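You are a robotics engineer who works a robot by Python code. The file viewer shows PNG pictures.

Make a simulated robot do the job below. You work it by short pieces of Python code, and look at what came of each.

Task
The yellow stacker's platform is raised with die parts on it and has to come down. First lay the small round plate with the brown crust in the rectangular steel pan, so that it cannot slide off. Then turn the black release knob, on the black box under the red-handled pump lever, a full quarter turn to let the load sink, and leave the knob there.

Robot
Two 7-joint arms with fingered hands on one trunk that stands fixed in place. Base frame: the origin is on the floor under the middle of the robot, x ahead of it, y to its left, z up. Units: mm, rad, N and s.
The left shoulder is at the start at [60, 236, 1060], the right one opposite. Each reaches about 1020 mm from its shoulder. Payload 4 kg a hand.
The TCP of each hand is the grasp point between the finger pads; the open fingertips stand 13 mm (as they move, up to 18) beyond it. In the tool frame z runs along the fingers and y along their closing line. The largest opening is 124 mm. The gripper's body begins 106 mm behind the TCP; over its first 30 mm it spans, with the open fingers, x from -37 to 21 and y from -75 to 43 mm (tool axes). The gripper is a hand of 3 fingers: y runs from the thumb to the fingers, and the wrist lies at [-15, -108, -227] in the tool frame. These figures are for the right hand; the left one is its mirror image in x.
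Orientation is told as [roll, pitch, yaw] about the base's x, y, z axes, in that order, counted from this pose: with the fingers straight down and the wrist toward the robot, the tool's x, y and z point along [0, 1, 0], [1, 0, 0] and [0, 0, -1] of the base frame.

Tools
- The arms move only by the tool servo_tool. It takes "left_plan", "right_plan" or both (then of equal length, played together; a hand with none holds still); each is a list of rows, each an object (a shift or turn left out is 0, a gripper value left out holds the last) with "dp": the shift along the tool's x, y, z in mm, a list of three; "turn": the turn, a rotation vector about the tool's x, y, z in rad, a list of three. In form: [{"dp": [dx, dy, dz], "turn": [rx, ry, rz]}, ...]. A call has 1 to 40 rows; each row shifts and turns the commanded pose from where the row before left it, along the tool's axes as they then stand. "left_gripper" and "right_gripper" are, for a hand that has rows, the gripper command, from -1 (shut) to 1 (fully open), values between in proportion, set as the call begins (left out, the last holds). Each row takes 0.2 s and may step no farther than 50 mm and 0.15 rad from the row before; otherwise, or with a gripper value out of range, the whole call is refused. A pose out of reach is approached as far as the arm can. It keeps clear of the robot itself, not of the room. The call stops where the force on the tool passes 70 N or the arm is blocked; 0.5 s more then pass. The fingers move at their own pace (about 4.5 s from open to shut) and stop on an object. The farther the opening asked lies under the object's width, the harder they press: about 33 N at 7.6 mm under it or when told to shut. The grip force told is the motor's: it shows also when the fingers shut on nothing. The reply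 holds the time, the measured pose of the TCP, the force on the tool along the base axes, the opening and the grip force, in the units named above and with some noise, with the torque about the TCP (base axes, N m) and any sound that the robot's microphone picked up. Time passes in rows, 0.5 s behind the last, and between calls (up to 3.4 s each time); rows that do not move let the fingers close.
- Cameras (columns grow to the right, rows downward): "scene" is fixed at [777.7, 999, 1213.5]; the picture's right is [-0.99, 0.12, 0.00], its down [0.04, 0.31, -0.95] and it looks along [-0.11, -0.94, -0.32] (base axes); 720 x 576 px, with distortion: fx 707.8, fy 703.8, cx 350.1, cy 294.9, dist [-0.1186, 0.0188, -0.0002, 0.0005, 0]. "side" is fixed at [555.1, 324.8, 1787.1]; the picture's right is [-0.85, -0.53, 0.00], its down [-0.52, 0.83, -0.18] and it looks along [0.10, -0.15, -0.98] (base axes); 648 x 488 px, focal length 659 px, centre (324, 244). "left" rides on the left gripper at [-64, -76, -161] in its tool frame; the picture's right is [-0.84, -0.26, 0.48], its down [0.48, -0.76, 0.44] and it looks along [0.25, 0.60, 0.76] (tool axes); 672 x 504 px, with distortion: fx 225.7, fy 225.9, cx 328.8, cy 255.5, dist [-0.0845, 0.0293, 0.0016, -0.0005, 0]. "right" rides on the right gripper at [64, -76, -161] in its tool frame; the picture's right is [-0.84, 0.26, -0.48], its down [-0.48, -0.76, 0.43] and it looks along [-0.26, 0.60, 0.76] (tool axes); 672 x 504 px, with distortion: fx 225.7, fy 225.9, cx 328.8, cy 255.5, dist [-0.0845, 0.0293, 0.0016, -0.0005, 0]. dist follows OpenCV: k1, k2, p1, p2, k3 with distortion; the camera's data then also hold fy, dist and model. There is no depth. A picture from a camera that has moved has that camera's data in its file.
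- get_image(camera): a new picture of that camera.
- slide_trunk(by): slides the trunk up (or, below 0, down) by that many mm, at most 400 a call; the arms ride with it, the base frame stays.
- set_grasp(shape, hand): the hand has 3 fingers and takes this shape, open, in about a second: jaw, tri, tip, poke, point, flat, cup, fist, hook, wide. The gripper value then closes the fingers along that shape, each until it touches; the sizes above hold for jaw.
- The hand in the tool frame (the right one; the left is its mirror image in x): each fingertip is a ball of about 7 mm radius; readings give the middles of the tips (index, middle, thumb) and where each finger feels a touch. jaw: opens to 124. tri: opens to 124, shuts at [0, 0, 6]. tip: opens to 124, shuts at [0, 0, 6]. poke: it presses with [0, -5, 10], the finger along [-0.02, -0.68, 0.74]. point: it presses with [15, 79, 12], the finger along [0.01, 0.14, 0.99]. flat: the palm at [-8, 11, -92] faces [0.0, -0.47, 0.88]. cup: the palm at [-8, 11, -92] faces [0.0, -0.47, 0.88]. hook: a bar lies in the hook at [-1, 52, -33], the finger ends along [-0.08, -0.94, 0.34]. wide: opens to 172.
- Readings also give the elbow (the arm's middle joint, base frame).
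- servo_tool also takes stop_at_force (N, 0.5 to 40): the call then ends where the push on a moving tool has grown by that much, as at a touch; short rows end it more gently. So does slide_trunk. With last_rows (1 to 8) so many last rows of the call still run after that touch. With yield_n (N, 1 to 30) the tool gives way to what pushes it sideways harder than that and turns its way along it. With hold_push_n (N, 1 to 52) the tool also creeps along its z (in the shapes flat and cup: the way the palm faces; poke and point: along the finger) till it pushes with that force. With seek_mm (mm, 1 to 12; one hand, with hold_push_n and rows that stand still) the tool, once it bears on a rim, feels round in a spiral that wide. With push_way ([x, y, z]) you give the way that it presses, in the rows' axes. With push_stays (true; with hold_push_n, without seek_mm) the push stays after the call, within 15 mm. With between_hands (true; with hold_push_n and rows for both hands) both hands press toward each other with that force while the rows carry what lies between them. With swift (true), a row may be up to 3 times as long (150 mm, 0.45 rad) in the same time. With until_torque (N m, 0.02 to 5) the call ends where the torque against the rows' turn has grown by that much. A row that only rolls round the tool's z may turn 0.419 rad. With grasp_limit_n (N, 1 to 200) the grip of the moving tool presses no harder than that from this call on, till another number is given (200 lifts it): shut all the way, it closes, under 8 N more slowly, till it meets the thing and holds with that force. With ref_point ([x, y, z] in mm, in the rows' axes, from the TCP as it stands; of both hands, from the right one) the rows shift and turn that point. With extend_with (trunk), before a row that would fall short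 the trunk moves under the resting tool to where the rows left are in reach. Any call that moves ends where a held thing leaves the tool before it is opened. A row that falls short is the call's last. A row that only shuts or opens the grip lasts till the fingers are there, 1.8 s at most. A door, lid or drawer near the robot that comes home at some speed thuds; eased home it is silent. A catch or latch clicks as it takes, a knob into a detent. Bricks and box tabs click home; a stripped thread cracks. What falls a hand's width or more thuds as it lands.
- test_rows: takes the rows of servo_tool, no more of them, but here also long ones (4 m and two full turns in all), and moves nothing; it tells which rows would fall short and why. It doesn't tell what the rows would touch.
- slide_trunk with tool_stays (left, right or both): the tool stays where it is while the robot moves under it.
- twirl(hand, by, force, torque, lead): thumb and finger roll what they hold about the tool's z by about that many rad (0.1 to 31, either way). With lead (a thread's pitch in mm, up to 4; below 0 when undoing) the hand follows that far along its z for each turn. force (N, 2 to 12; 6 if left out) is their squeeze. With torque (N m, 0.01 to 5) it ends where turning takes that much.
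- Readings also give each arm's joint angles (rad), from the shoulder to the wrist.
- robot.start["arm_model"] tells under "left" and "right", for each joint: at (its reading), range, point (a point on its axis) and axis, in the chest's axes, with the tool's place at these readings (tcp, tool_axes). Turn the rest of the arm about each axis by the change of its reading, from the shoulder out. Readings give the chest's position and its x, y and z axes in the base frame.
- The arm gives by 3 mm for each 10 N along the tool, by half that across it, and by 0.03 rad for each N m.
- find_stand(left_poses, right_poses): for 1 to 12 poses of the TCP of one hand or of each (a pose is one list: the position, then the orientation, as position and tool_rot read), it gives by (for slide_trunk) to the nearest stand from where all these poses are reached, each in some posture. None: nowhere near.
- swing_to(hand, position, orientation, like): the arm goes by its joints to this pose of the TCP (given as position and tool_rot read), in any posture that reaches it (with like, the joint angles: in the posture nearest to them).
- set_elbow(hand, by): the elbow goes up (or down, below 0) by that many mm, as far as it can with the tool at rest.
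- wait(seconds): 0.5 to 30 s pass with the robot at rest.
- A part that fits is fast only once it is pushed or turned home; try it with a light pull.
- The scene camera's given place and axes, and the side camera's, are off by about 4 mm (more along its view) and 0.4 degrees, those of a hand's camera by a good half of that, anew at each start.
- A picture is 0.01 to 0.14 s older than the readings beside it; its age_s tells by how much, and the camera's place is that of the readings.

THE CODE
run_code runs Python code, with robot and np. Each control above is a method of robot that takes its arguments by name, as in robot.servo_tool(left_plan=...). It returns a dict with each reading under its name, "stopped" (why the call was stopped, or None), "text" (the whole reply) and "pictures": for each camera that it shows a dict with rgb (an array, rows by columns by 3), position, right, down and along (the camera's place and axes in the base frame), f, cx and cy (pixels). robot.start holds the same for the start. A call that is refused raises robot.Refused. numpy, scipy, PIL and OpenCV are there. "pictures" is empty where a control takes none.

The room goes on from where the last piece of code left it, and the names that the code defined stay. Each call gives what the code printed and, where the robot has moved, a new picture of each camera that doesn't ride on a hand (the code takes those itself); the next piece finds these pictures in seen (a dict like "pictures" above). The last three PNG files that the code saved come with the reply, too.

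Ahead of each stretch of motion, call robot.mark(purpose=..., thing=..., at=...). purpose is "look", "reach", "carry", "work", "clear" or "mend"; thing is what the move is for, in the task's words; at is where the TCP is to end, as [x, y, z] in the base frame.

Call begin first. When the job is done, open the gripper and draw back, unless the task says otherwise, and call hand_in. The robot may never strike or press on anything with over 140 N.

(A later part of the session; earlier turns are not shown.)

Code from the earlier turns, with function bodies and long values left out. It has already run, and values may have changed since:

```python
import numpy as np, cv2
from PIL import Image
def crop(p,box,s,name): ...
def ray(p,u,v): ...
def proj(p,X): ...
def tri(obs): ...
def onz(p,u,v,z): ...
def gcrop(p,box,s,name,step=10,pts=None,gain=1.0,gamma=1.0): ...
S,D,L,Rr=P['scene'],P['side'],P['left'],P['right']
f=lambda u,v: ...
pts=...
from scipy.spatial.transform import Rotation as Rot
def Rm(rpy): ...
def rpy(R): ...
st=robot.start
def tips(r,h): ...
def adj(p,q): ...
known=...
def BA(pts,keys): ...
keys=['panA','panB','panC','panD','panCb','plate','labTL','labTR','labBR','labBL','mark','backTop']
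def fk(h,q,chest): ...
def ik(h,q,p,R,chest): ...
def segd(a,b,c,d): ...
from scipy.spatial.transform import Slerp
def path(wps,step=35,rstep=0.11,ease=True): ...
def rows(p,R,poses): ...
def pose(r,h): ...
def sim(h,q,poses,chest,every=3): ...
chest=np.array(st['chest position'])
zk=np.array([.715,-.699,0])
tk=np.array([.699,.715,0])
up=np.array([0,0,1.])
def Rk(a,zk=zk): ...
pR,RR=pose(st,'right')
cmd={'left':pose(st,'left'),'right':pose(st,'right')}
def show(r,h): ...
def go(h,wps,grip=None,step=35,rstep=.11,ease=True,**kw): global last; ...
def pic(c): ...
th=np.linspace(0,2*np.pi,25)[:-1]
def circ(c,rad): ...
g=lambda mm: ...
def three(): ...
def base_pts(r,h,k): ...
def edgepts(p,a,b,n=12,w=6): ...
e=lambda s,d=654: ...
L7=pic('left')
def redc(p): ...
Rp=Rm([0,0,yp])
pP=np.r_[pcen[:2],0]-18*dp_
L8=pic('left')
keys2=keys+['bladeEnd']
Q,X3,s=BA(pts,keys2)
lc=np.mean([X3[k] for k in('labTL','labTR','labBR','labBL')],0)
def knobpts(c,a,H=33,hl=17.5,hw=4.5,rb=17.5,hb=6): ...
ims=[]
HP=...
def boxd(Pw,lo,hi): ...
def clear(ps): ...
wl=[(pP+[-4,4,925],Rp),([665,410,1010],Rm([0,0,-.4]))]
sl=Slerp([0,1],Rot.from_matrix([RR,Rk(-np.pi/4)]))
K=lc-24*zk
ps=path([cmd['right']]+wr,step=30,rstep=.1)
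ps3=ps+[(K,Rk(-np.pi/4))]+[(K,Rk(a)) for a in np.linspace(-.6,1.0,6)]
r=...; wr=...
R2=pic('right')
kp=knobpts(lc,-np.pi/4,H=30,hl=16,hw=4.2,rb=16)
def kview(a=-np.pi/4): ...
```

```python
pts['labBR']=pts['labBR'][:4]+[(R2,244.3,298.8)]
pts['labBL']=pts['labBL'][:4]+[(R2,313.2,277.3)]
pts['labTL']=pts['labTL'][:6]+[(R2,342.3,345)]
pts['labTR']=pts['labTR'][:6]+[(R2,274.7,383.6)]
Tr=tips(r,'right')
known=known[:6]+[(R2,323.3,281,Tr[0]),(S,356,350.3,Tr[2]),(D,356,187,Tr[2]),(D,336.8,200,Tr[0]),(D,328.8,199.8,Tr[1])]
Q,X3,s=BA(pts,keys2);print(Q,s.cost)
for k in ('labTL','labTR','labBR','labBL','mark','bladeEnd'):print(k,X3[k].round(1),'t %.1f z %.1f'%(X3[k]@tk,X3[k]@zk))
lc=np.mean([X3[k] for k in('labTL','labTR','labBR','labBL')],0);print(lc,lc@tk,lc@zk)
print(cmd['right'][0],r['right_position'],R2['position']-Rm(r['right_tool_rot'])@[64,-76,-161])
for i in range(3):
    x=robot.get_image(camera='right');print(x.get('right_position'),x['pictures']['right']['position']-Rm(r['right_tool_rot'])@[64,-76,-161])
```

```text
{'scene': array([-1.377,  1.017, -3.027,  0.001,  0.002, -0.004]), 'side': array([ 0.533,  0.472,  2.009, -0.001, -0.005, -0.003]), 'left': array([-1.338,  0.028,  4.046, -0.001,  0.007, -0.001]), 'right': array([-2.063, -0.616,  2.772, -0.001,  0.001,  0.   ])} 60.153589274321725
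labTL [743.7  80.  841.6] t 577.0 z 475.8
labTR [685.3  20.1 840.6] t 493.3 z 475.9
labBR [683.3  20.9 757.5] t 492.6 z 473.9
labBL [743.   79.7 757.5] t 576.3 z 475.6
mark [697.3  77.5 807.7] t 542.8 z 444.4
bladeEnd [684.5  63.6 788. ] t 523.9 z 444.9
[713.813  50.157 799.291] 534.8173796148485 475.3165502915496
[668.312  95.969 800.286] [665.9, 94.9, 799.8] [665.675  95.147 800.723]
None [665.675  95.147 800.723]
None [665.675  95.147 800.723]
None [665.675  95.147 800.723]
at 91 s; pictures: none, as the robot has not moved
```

```python
K=lc-24*zk
off=cmd['right'][0]-np.array([665.9,95.1,800.2])
robot.mark(purpose='reach',thing='black release knob',at=K.tolist())
r=go('right',[(K+off,Rk(-np.pi/4))],step=10,stop_at_force=6)
if r['stopped'] is None:
    r=robot.servo_tool(right_plan=[{}],right_gripper=-1,grasp_limit_n=25);show(r,'right')
kview()
```

```text
stopped None t 93.7
t: 93.7
right_position: [699.6, 67.2, 799.8]
right_tool_rot: [-1.567, 0.786, 0.799]
right_force: [-0.4, 0.5, 0.2]
right_wrist_torque: [0.03, 0.02, -0.02]
right_opening: 36.6
right_grasp_force: 0.0
right_shape: jaw
right_fingertips: [[8.6, 25.0, 4.1], [-8.8, 25.1, 4.9], [0.0, -25.9, 8.5]]
right_joint angles: [-0.803, 1.379, -0.199, 1.489, -1.834, 0.977, 0.325]
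right_elbow: [341.2, 14.2, 1192.7]
right joints allow a turn about the tool's z of: [2.443, -1.571]
trunk travel left (down, up): [-423.0, 167.0]
chest position: [2.8, 1.4, 1059.9]
chest axes: [[1.0, 0.0, -0.0022], [0.0, 1.0, -0.0017], [0.0022, 0.0017, 1.0]]
stopped None t 96.2
t: 96.2
right_position: [698.1, 65.6, 800.1]
right_tool_rot: [-1.563, 0.787, 0.807]
right_force: [-2.1, 1.5, 0.3]
right_mean force: [-0.75, 0.33, 0.18]
right_wrist_torque: [0.08, 0.11, 0.15]
right_opening: 11.8
right_grasp_force: 24.7
right_shape: jaw
right_fingertips: [[6.8, 8.9, 4.0], [-9.9, 8.8, 4.6], [-1.3, -15.1, 7.1]]
right_touch: [[7.4, 5.7, 5.1], [-8.6, 5.3, 5.2], [1.2, -5.7, -4.1]]
right_joint angles: [-0.803, 1.375, -0.199, 1.494, -1.838, 0.974, 0.326]
right_elbow: [342.3, 13.8, 1193.1]
right joints allow a turn about the tool's z of: [2.443, -1.571]
trunk travel left (down, up): [-423.0, 167.0]
chest position: [2.6, 1.4, 1059.8]
chest axes: [[1.0, 0.0, -0.0021], [0.0, 1.0, -0.0017], [0.0021, 0.0017, 1.0]]
at 99 s; pictures: scene, side, a.png, b.png, c.png
```

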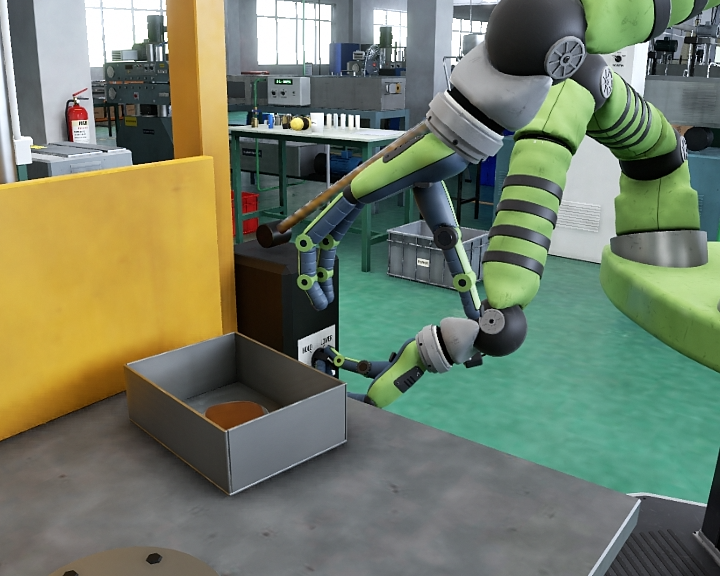

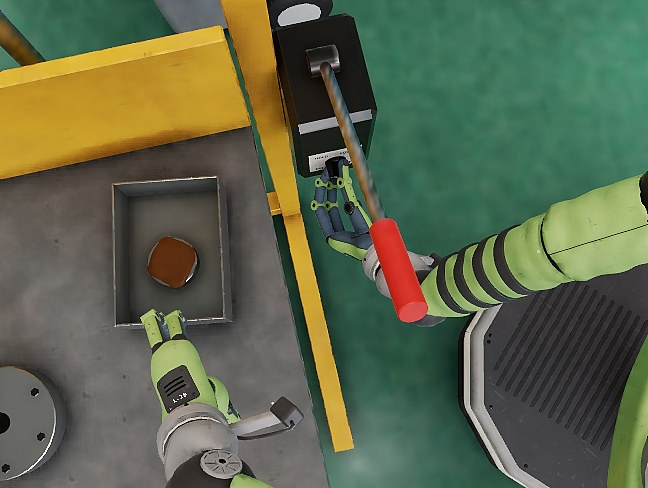

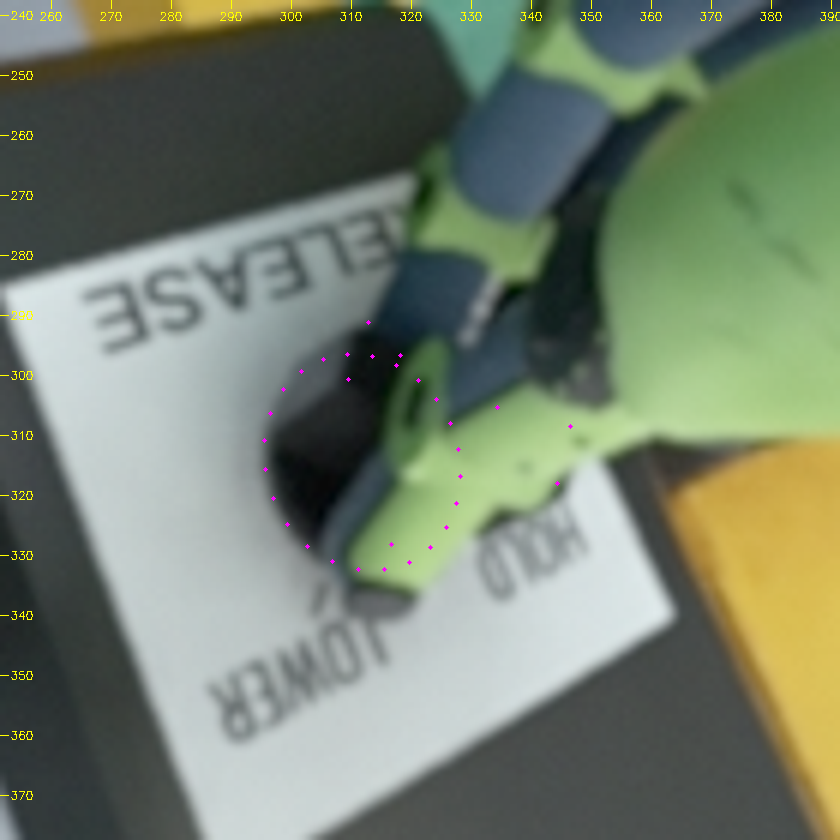

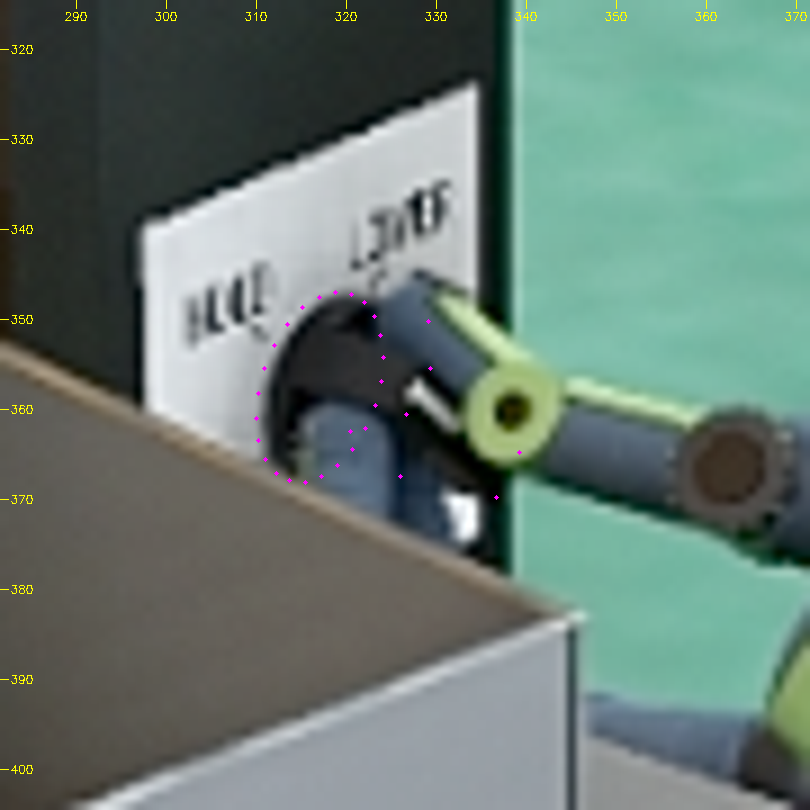

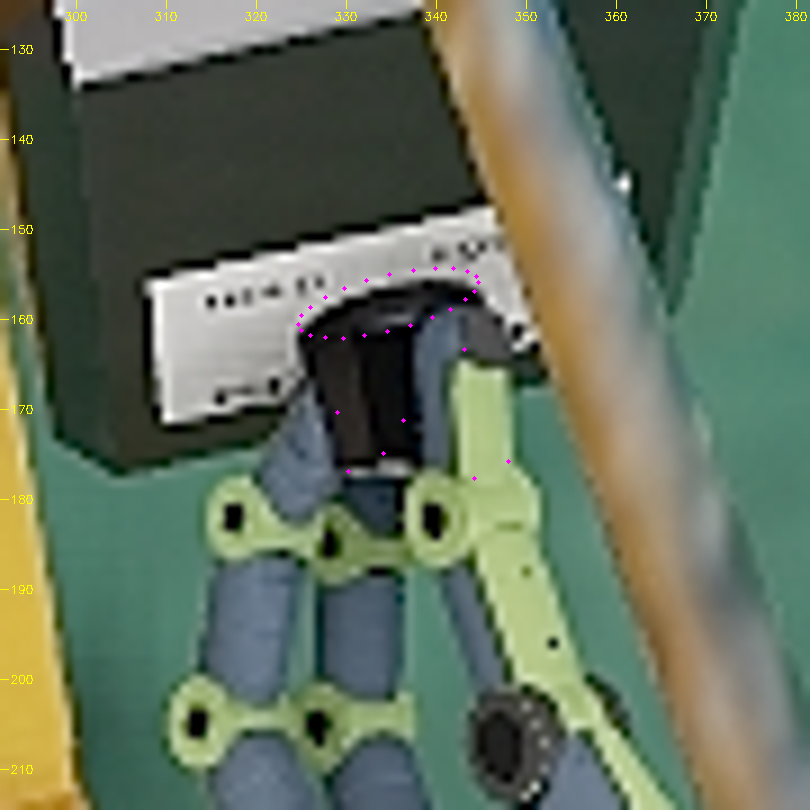

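```python
robot.mark(purpose='work',thing='black release knob',at=K.tolist())
steps=[.06]+[.12]*12+[.07,.04,.03,.03]
r=robot.servo_tool(right_plan=[{'turn':[0,0,a]} for a in steps],until_torque=.6);show(r,'right')
Rn=Rm(r['right_tool_rot']);ang=np.arctan2(Rn[2,1],Rn[:,1]@tk);print(np.degrees(ang),np.array(r['right_wrist_torque'])@zk)
kview(np.pi/4)
```

```text
stopped None t 103.2
t: 103.2
right_position: [697.9, 67.3, 801.6]
right_tool_rot: [-1.585, -0.887, 0.809]
right_force: [-3.9, -2.4, 2.2]
right_wrist_torque: [-0.26, -0.08, 0.14]
right_opening: 10.6
right_grasp_force: 25.1
right_shape: jaw
right_fingertips: [[8.1, 6.6, 5.2], [-9.9, 8.8, 4.6], [-1.4, -15.8, 7.2]]
right_touch: [[9.1, 3.5, 5.0], [-9.5, 4.8, 6.2], [1.8, -7.3, -5.0]]
right_joint angles: [-0.777, 1.74, -0.284, 1.251, -2.155, 1.833, 1.991]
right_elbow: [342.7, 46.4, 1052.8]
right joints allow a turn about the tool's z of: [0.873, -3.142]
trunk travel left (down, up): [-423.0, 167.0]
chest position: [2.6, 2.3, 1061.5]
chest axes: [[1.0, 0.0, -0.0019], [0.0, 1.0, -0.0016], [0.0019, 0.0016, 1.0]]
heard: click
50.82591566963998 -0.12998
at 106 s; pictures: scene, side, a.png, b.png, c.png
```

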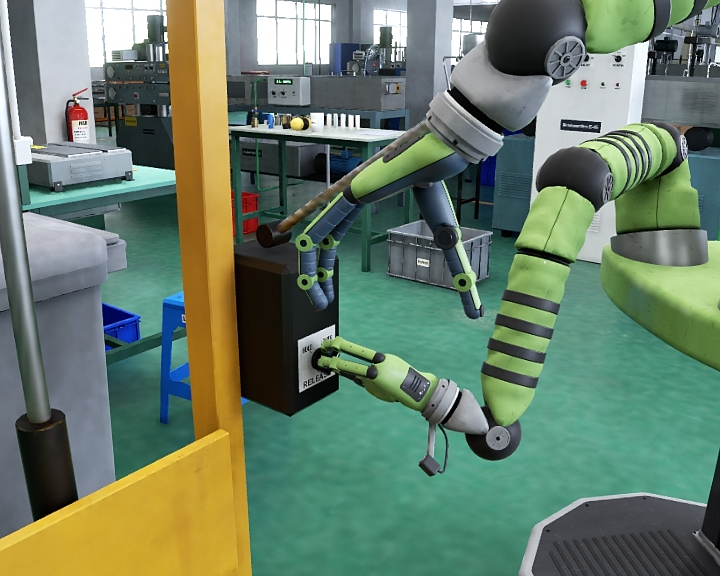

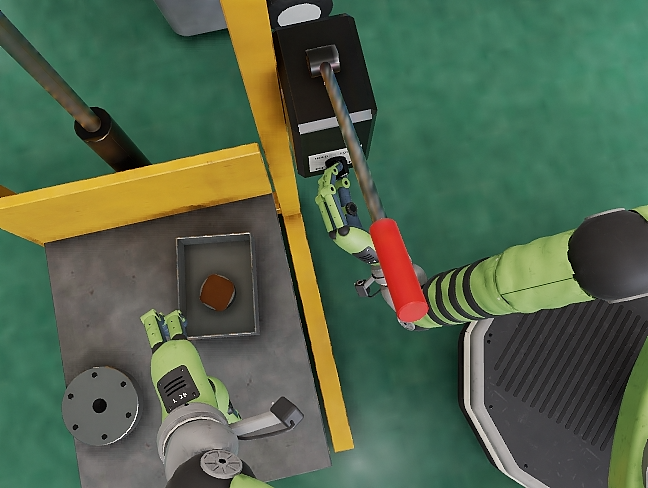

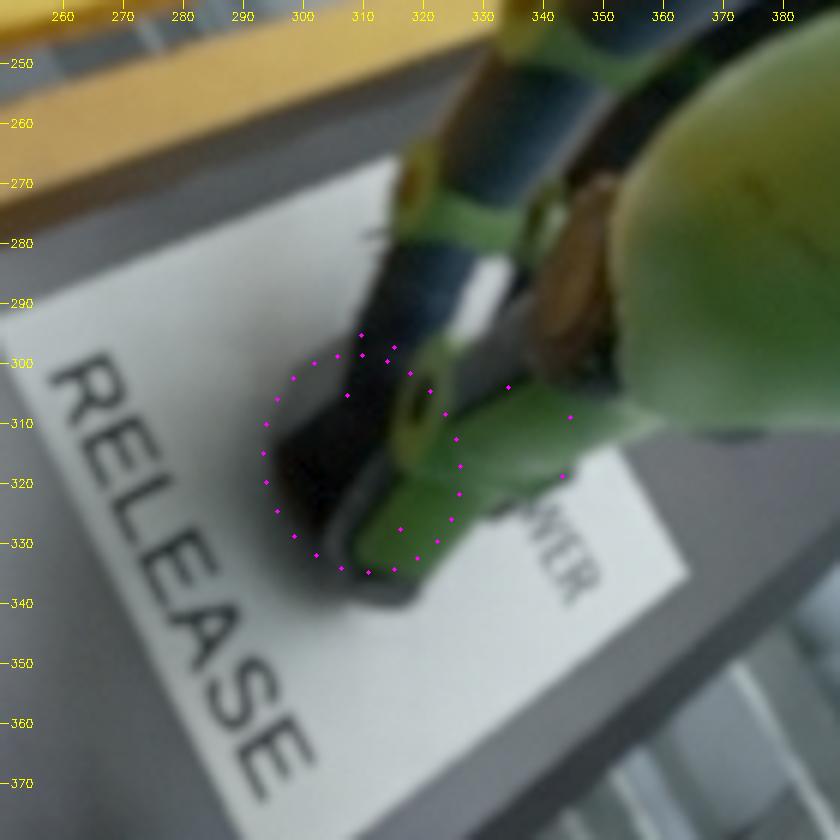

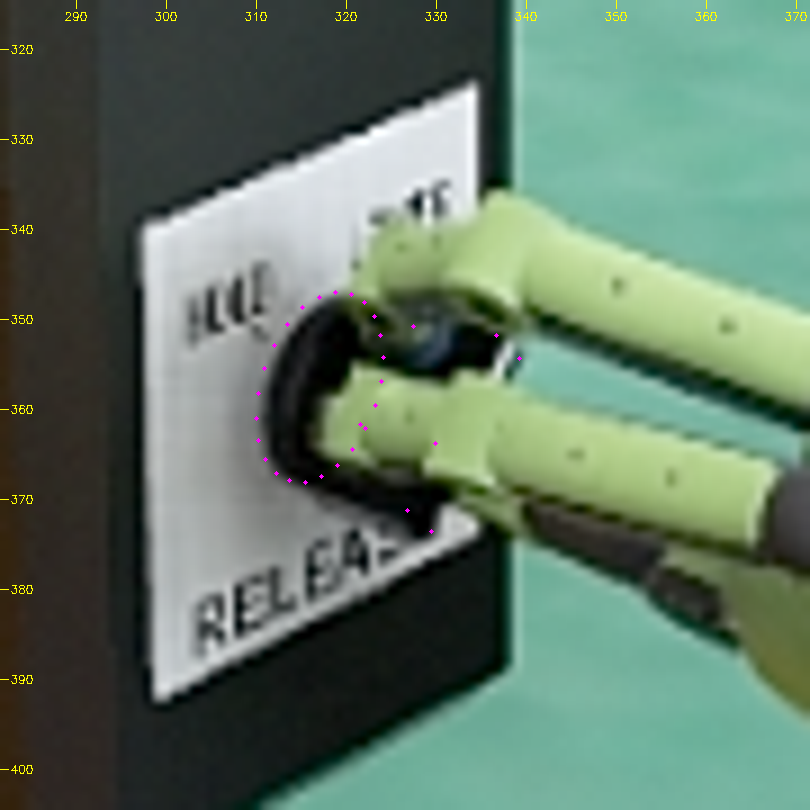

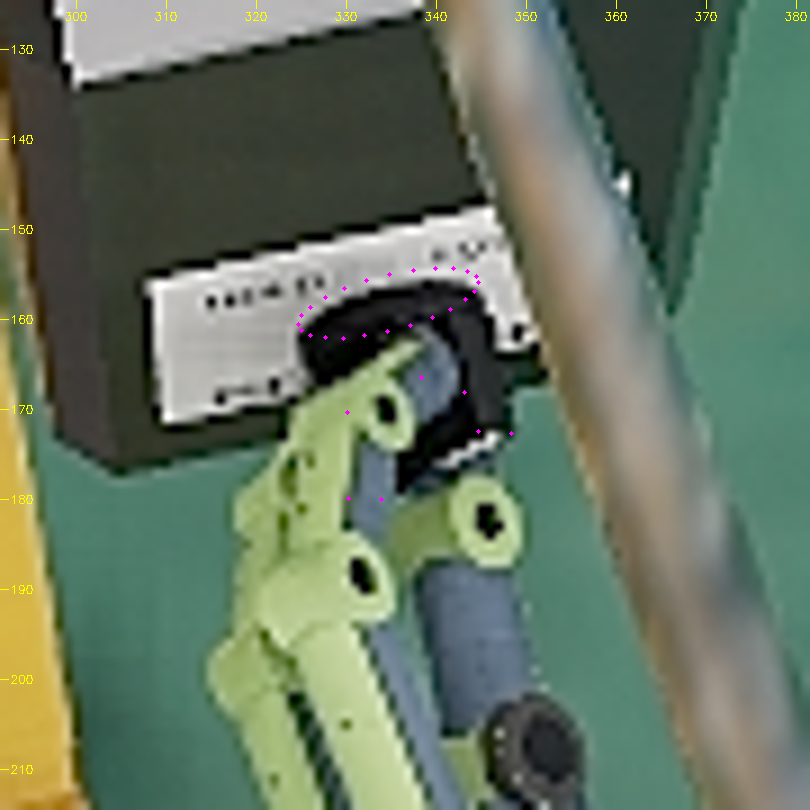

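```python
robot.mark(purpose='clear',thing='black release knob',at=(K-95*zk).tolist())
r=robot.servo_tool(right_plan=[{}]*4+[{'dp':[0,0,-d]} for d in (6,13,20,23,20,13)],right_gripper=1,grasp_limit_n=200);show(r,'right')
r=robot.wait(seconds=3);show(r,'right')
kview(np.pi/4)
Dn=pic('side')
```

```text
stopped None t 111.4
t: 111.4
right_position: [632.9, 131.8, 800.6]
right_tool_rot: [-1.567, -0.884, 0.791]
right_force: [0.1, -0.3, -0.9]
right_wrist_torque: [-0.02, -0.01, 0.01]
right_opening: 118.7
right_grasp_force: 0.0
right_shape: jaw
right_fingertips: [[7.7, 68.0, 5.0], [-8.3, 68.9, 4.2], [0.2, -69.0, 2.4]]
right_joint angles: [-1.005, 1.81, -0.34, 1.216, -1.895, 1.792, 1.97]
right_elbow: [274.2, 102.6, 1046.4]
right joints allow a turn about the tool's z of: [0.698, -3.142]
trunk travel left (down, up): [-425.0, 165.0]
chest position: [2.3, 2.5, 1065.0]
chest axes: [[1.0, -0.0001, -0.002], [0.0001, 1.0, -0.002], [0.002, 0.002, 1.0]]
stopped None t 114.8
t: 114.8
right_position: [632.6, 132.1, 800.5]
right_tool_rot: [-1.567, -0.884, 0.791]
right_force: [-0.5, -1.0, 0.5]
right_mean force: [0.1, -0.19, -0.02]
right_wrist_torque: [0.02, 0.0, 0.01]
right_opening: 118.7
right_grasp_force: 0.0
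right_shape: jaw
right_fingertips: [[7.7, 68.0, 5.0], [-8.3, 68.9, 4.2], [0.2, -69.0, 2.4]]
right_joint angles: [-1.005, 1.81, -0.34, 1.218, -1.895, 1.792, 1.972]
right_elbow: [274.2, 102.6, 1046.4]
trunk travel left (down, up): [-425.0, 165.0]
chest position: [2.3, 2.5, 1065.0]
chest axes: [[1.0, 0.0, -0.002], [0.0, 1.0, -0.002], [0.002, 0.002, 1.0]]
at 118 s; pictures: scene, side, a.png, b.png, c.png
```

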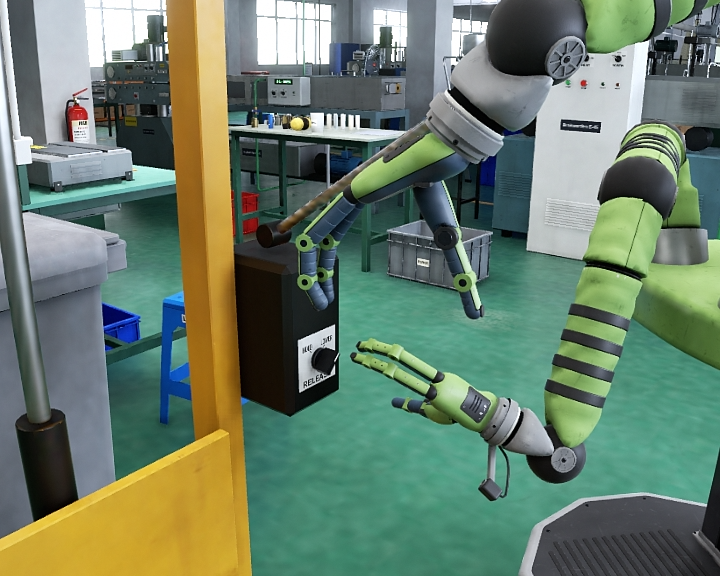

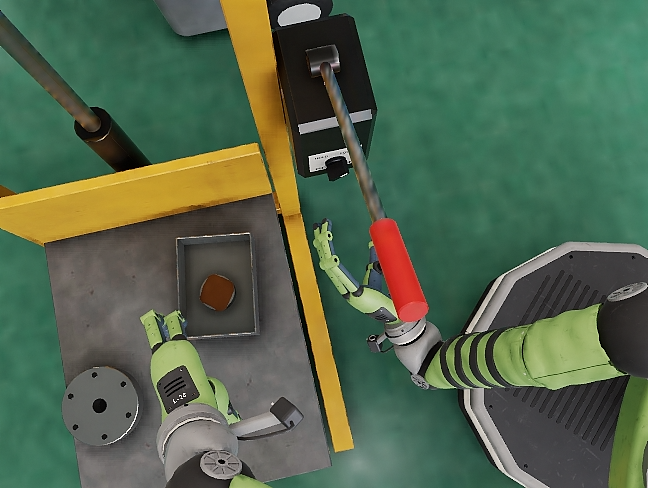

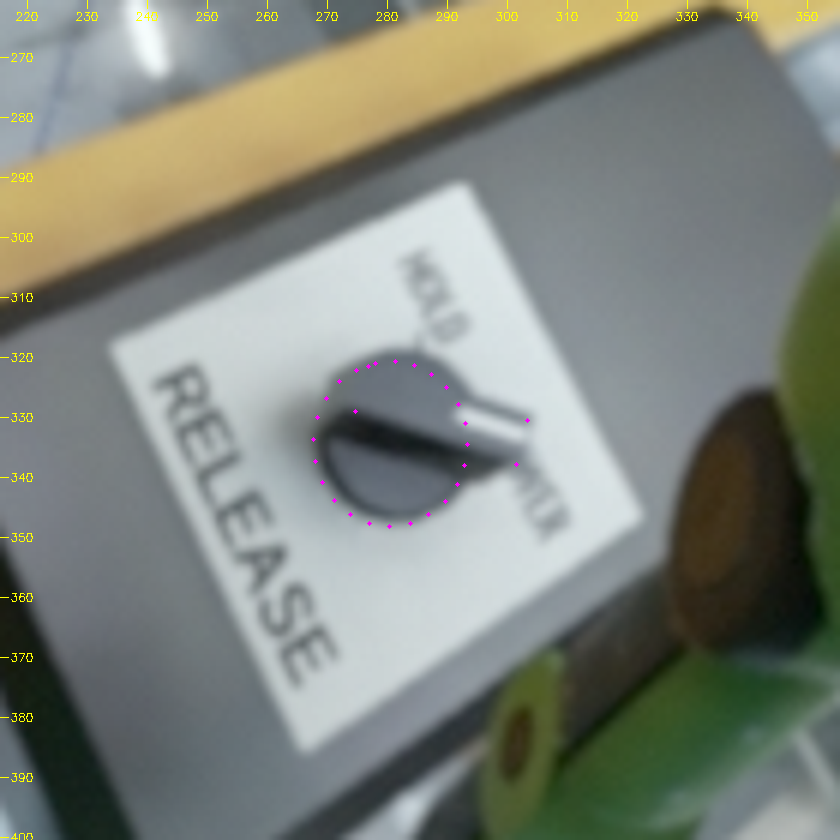

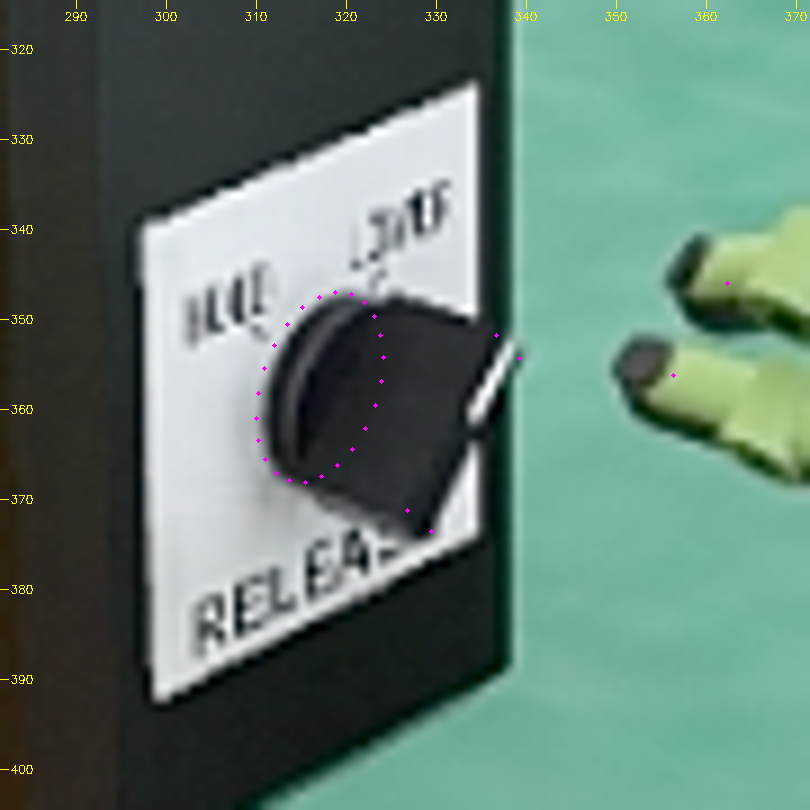

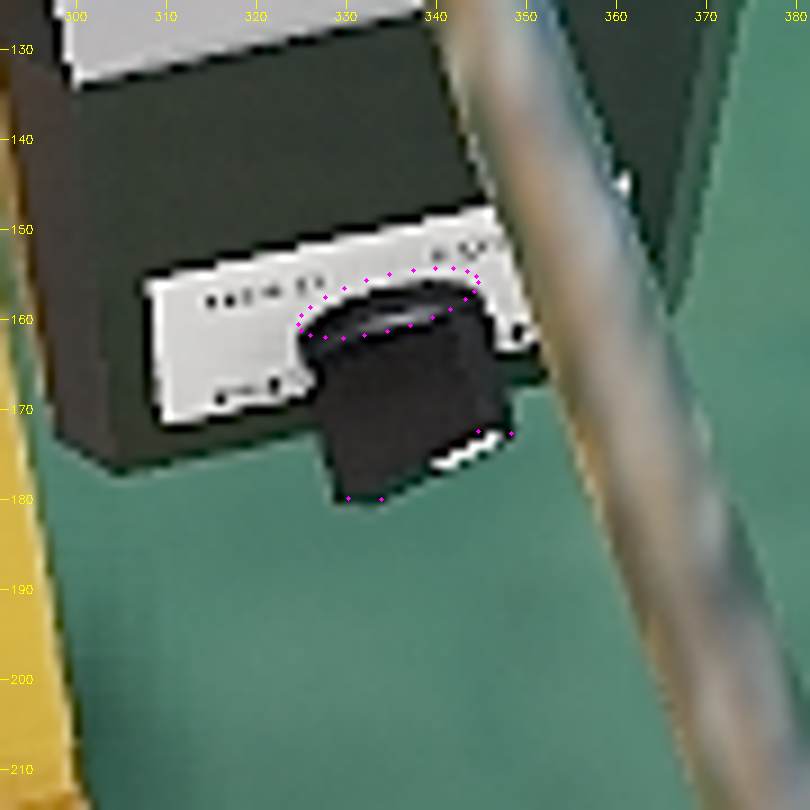

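```python
Da=adj(Dn,Q['side'])
for k,(u,v) in {'panA':(176.5,237.5),'panB':(250.5,233),'panC':(255.5,333)}.items():
    o,w=ray(Da,u,v);s_=((X3[k]-o)[:2]@w[:2])/(w[:2]@w[:2]);print(k,(o+s_*w-X3[k]).round(1))
Image.fromarray(pic('left')['rgb']).resize((1008,756),Image.BICUBIC).save('a.png')
```

```text
panA [  -0.    -0.3 -404.1]
panB [  -0.1   -0.2 -408.4]
panC [  -0.2    1.3 -402.9]
at 120 s; pictures: a.png
```

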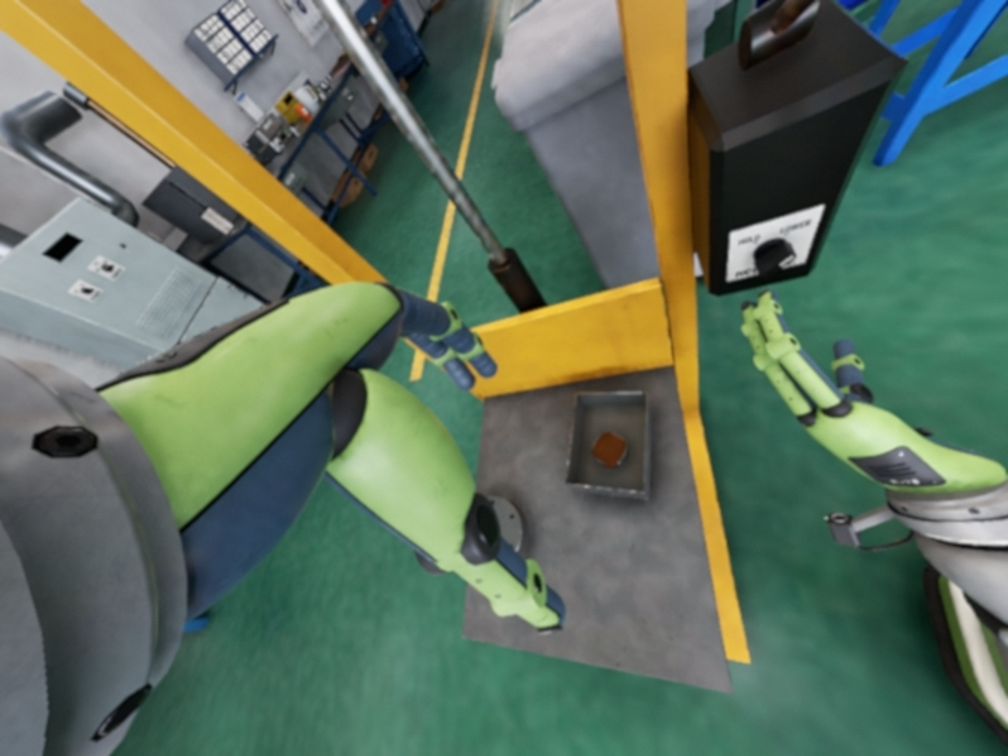

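Request:
hand_in()

```text
Handed in.
```

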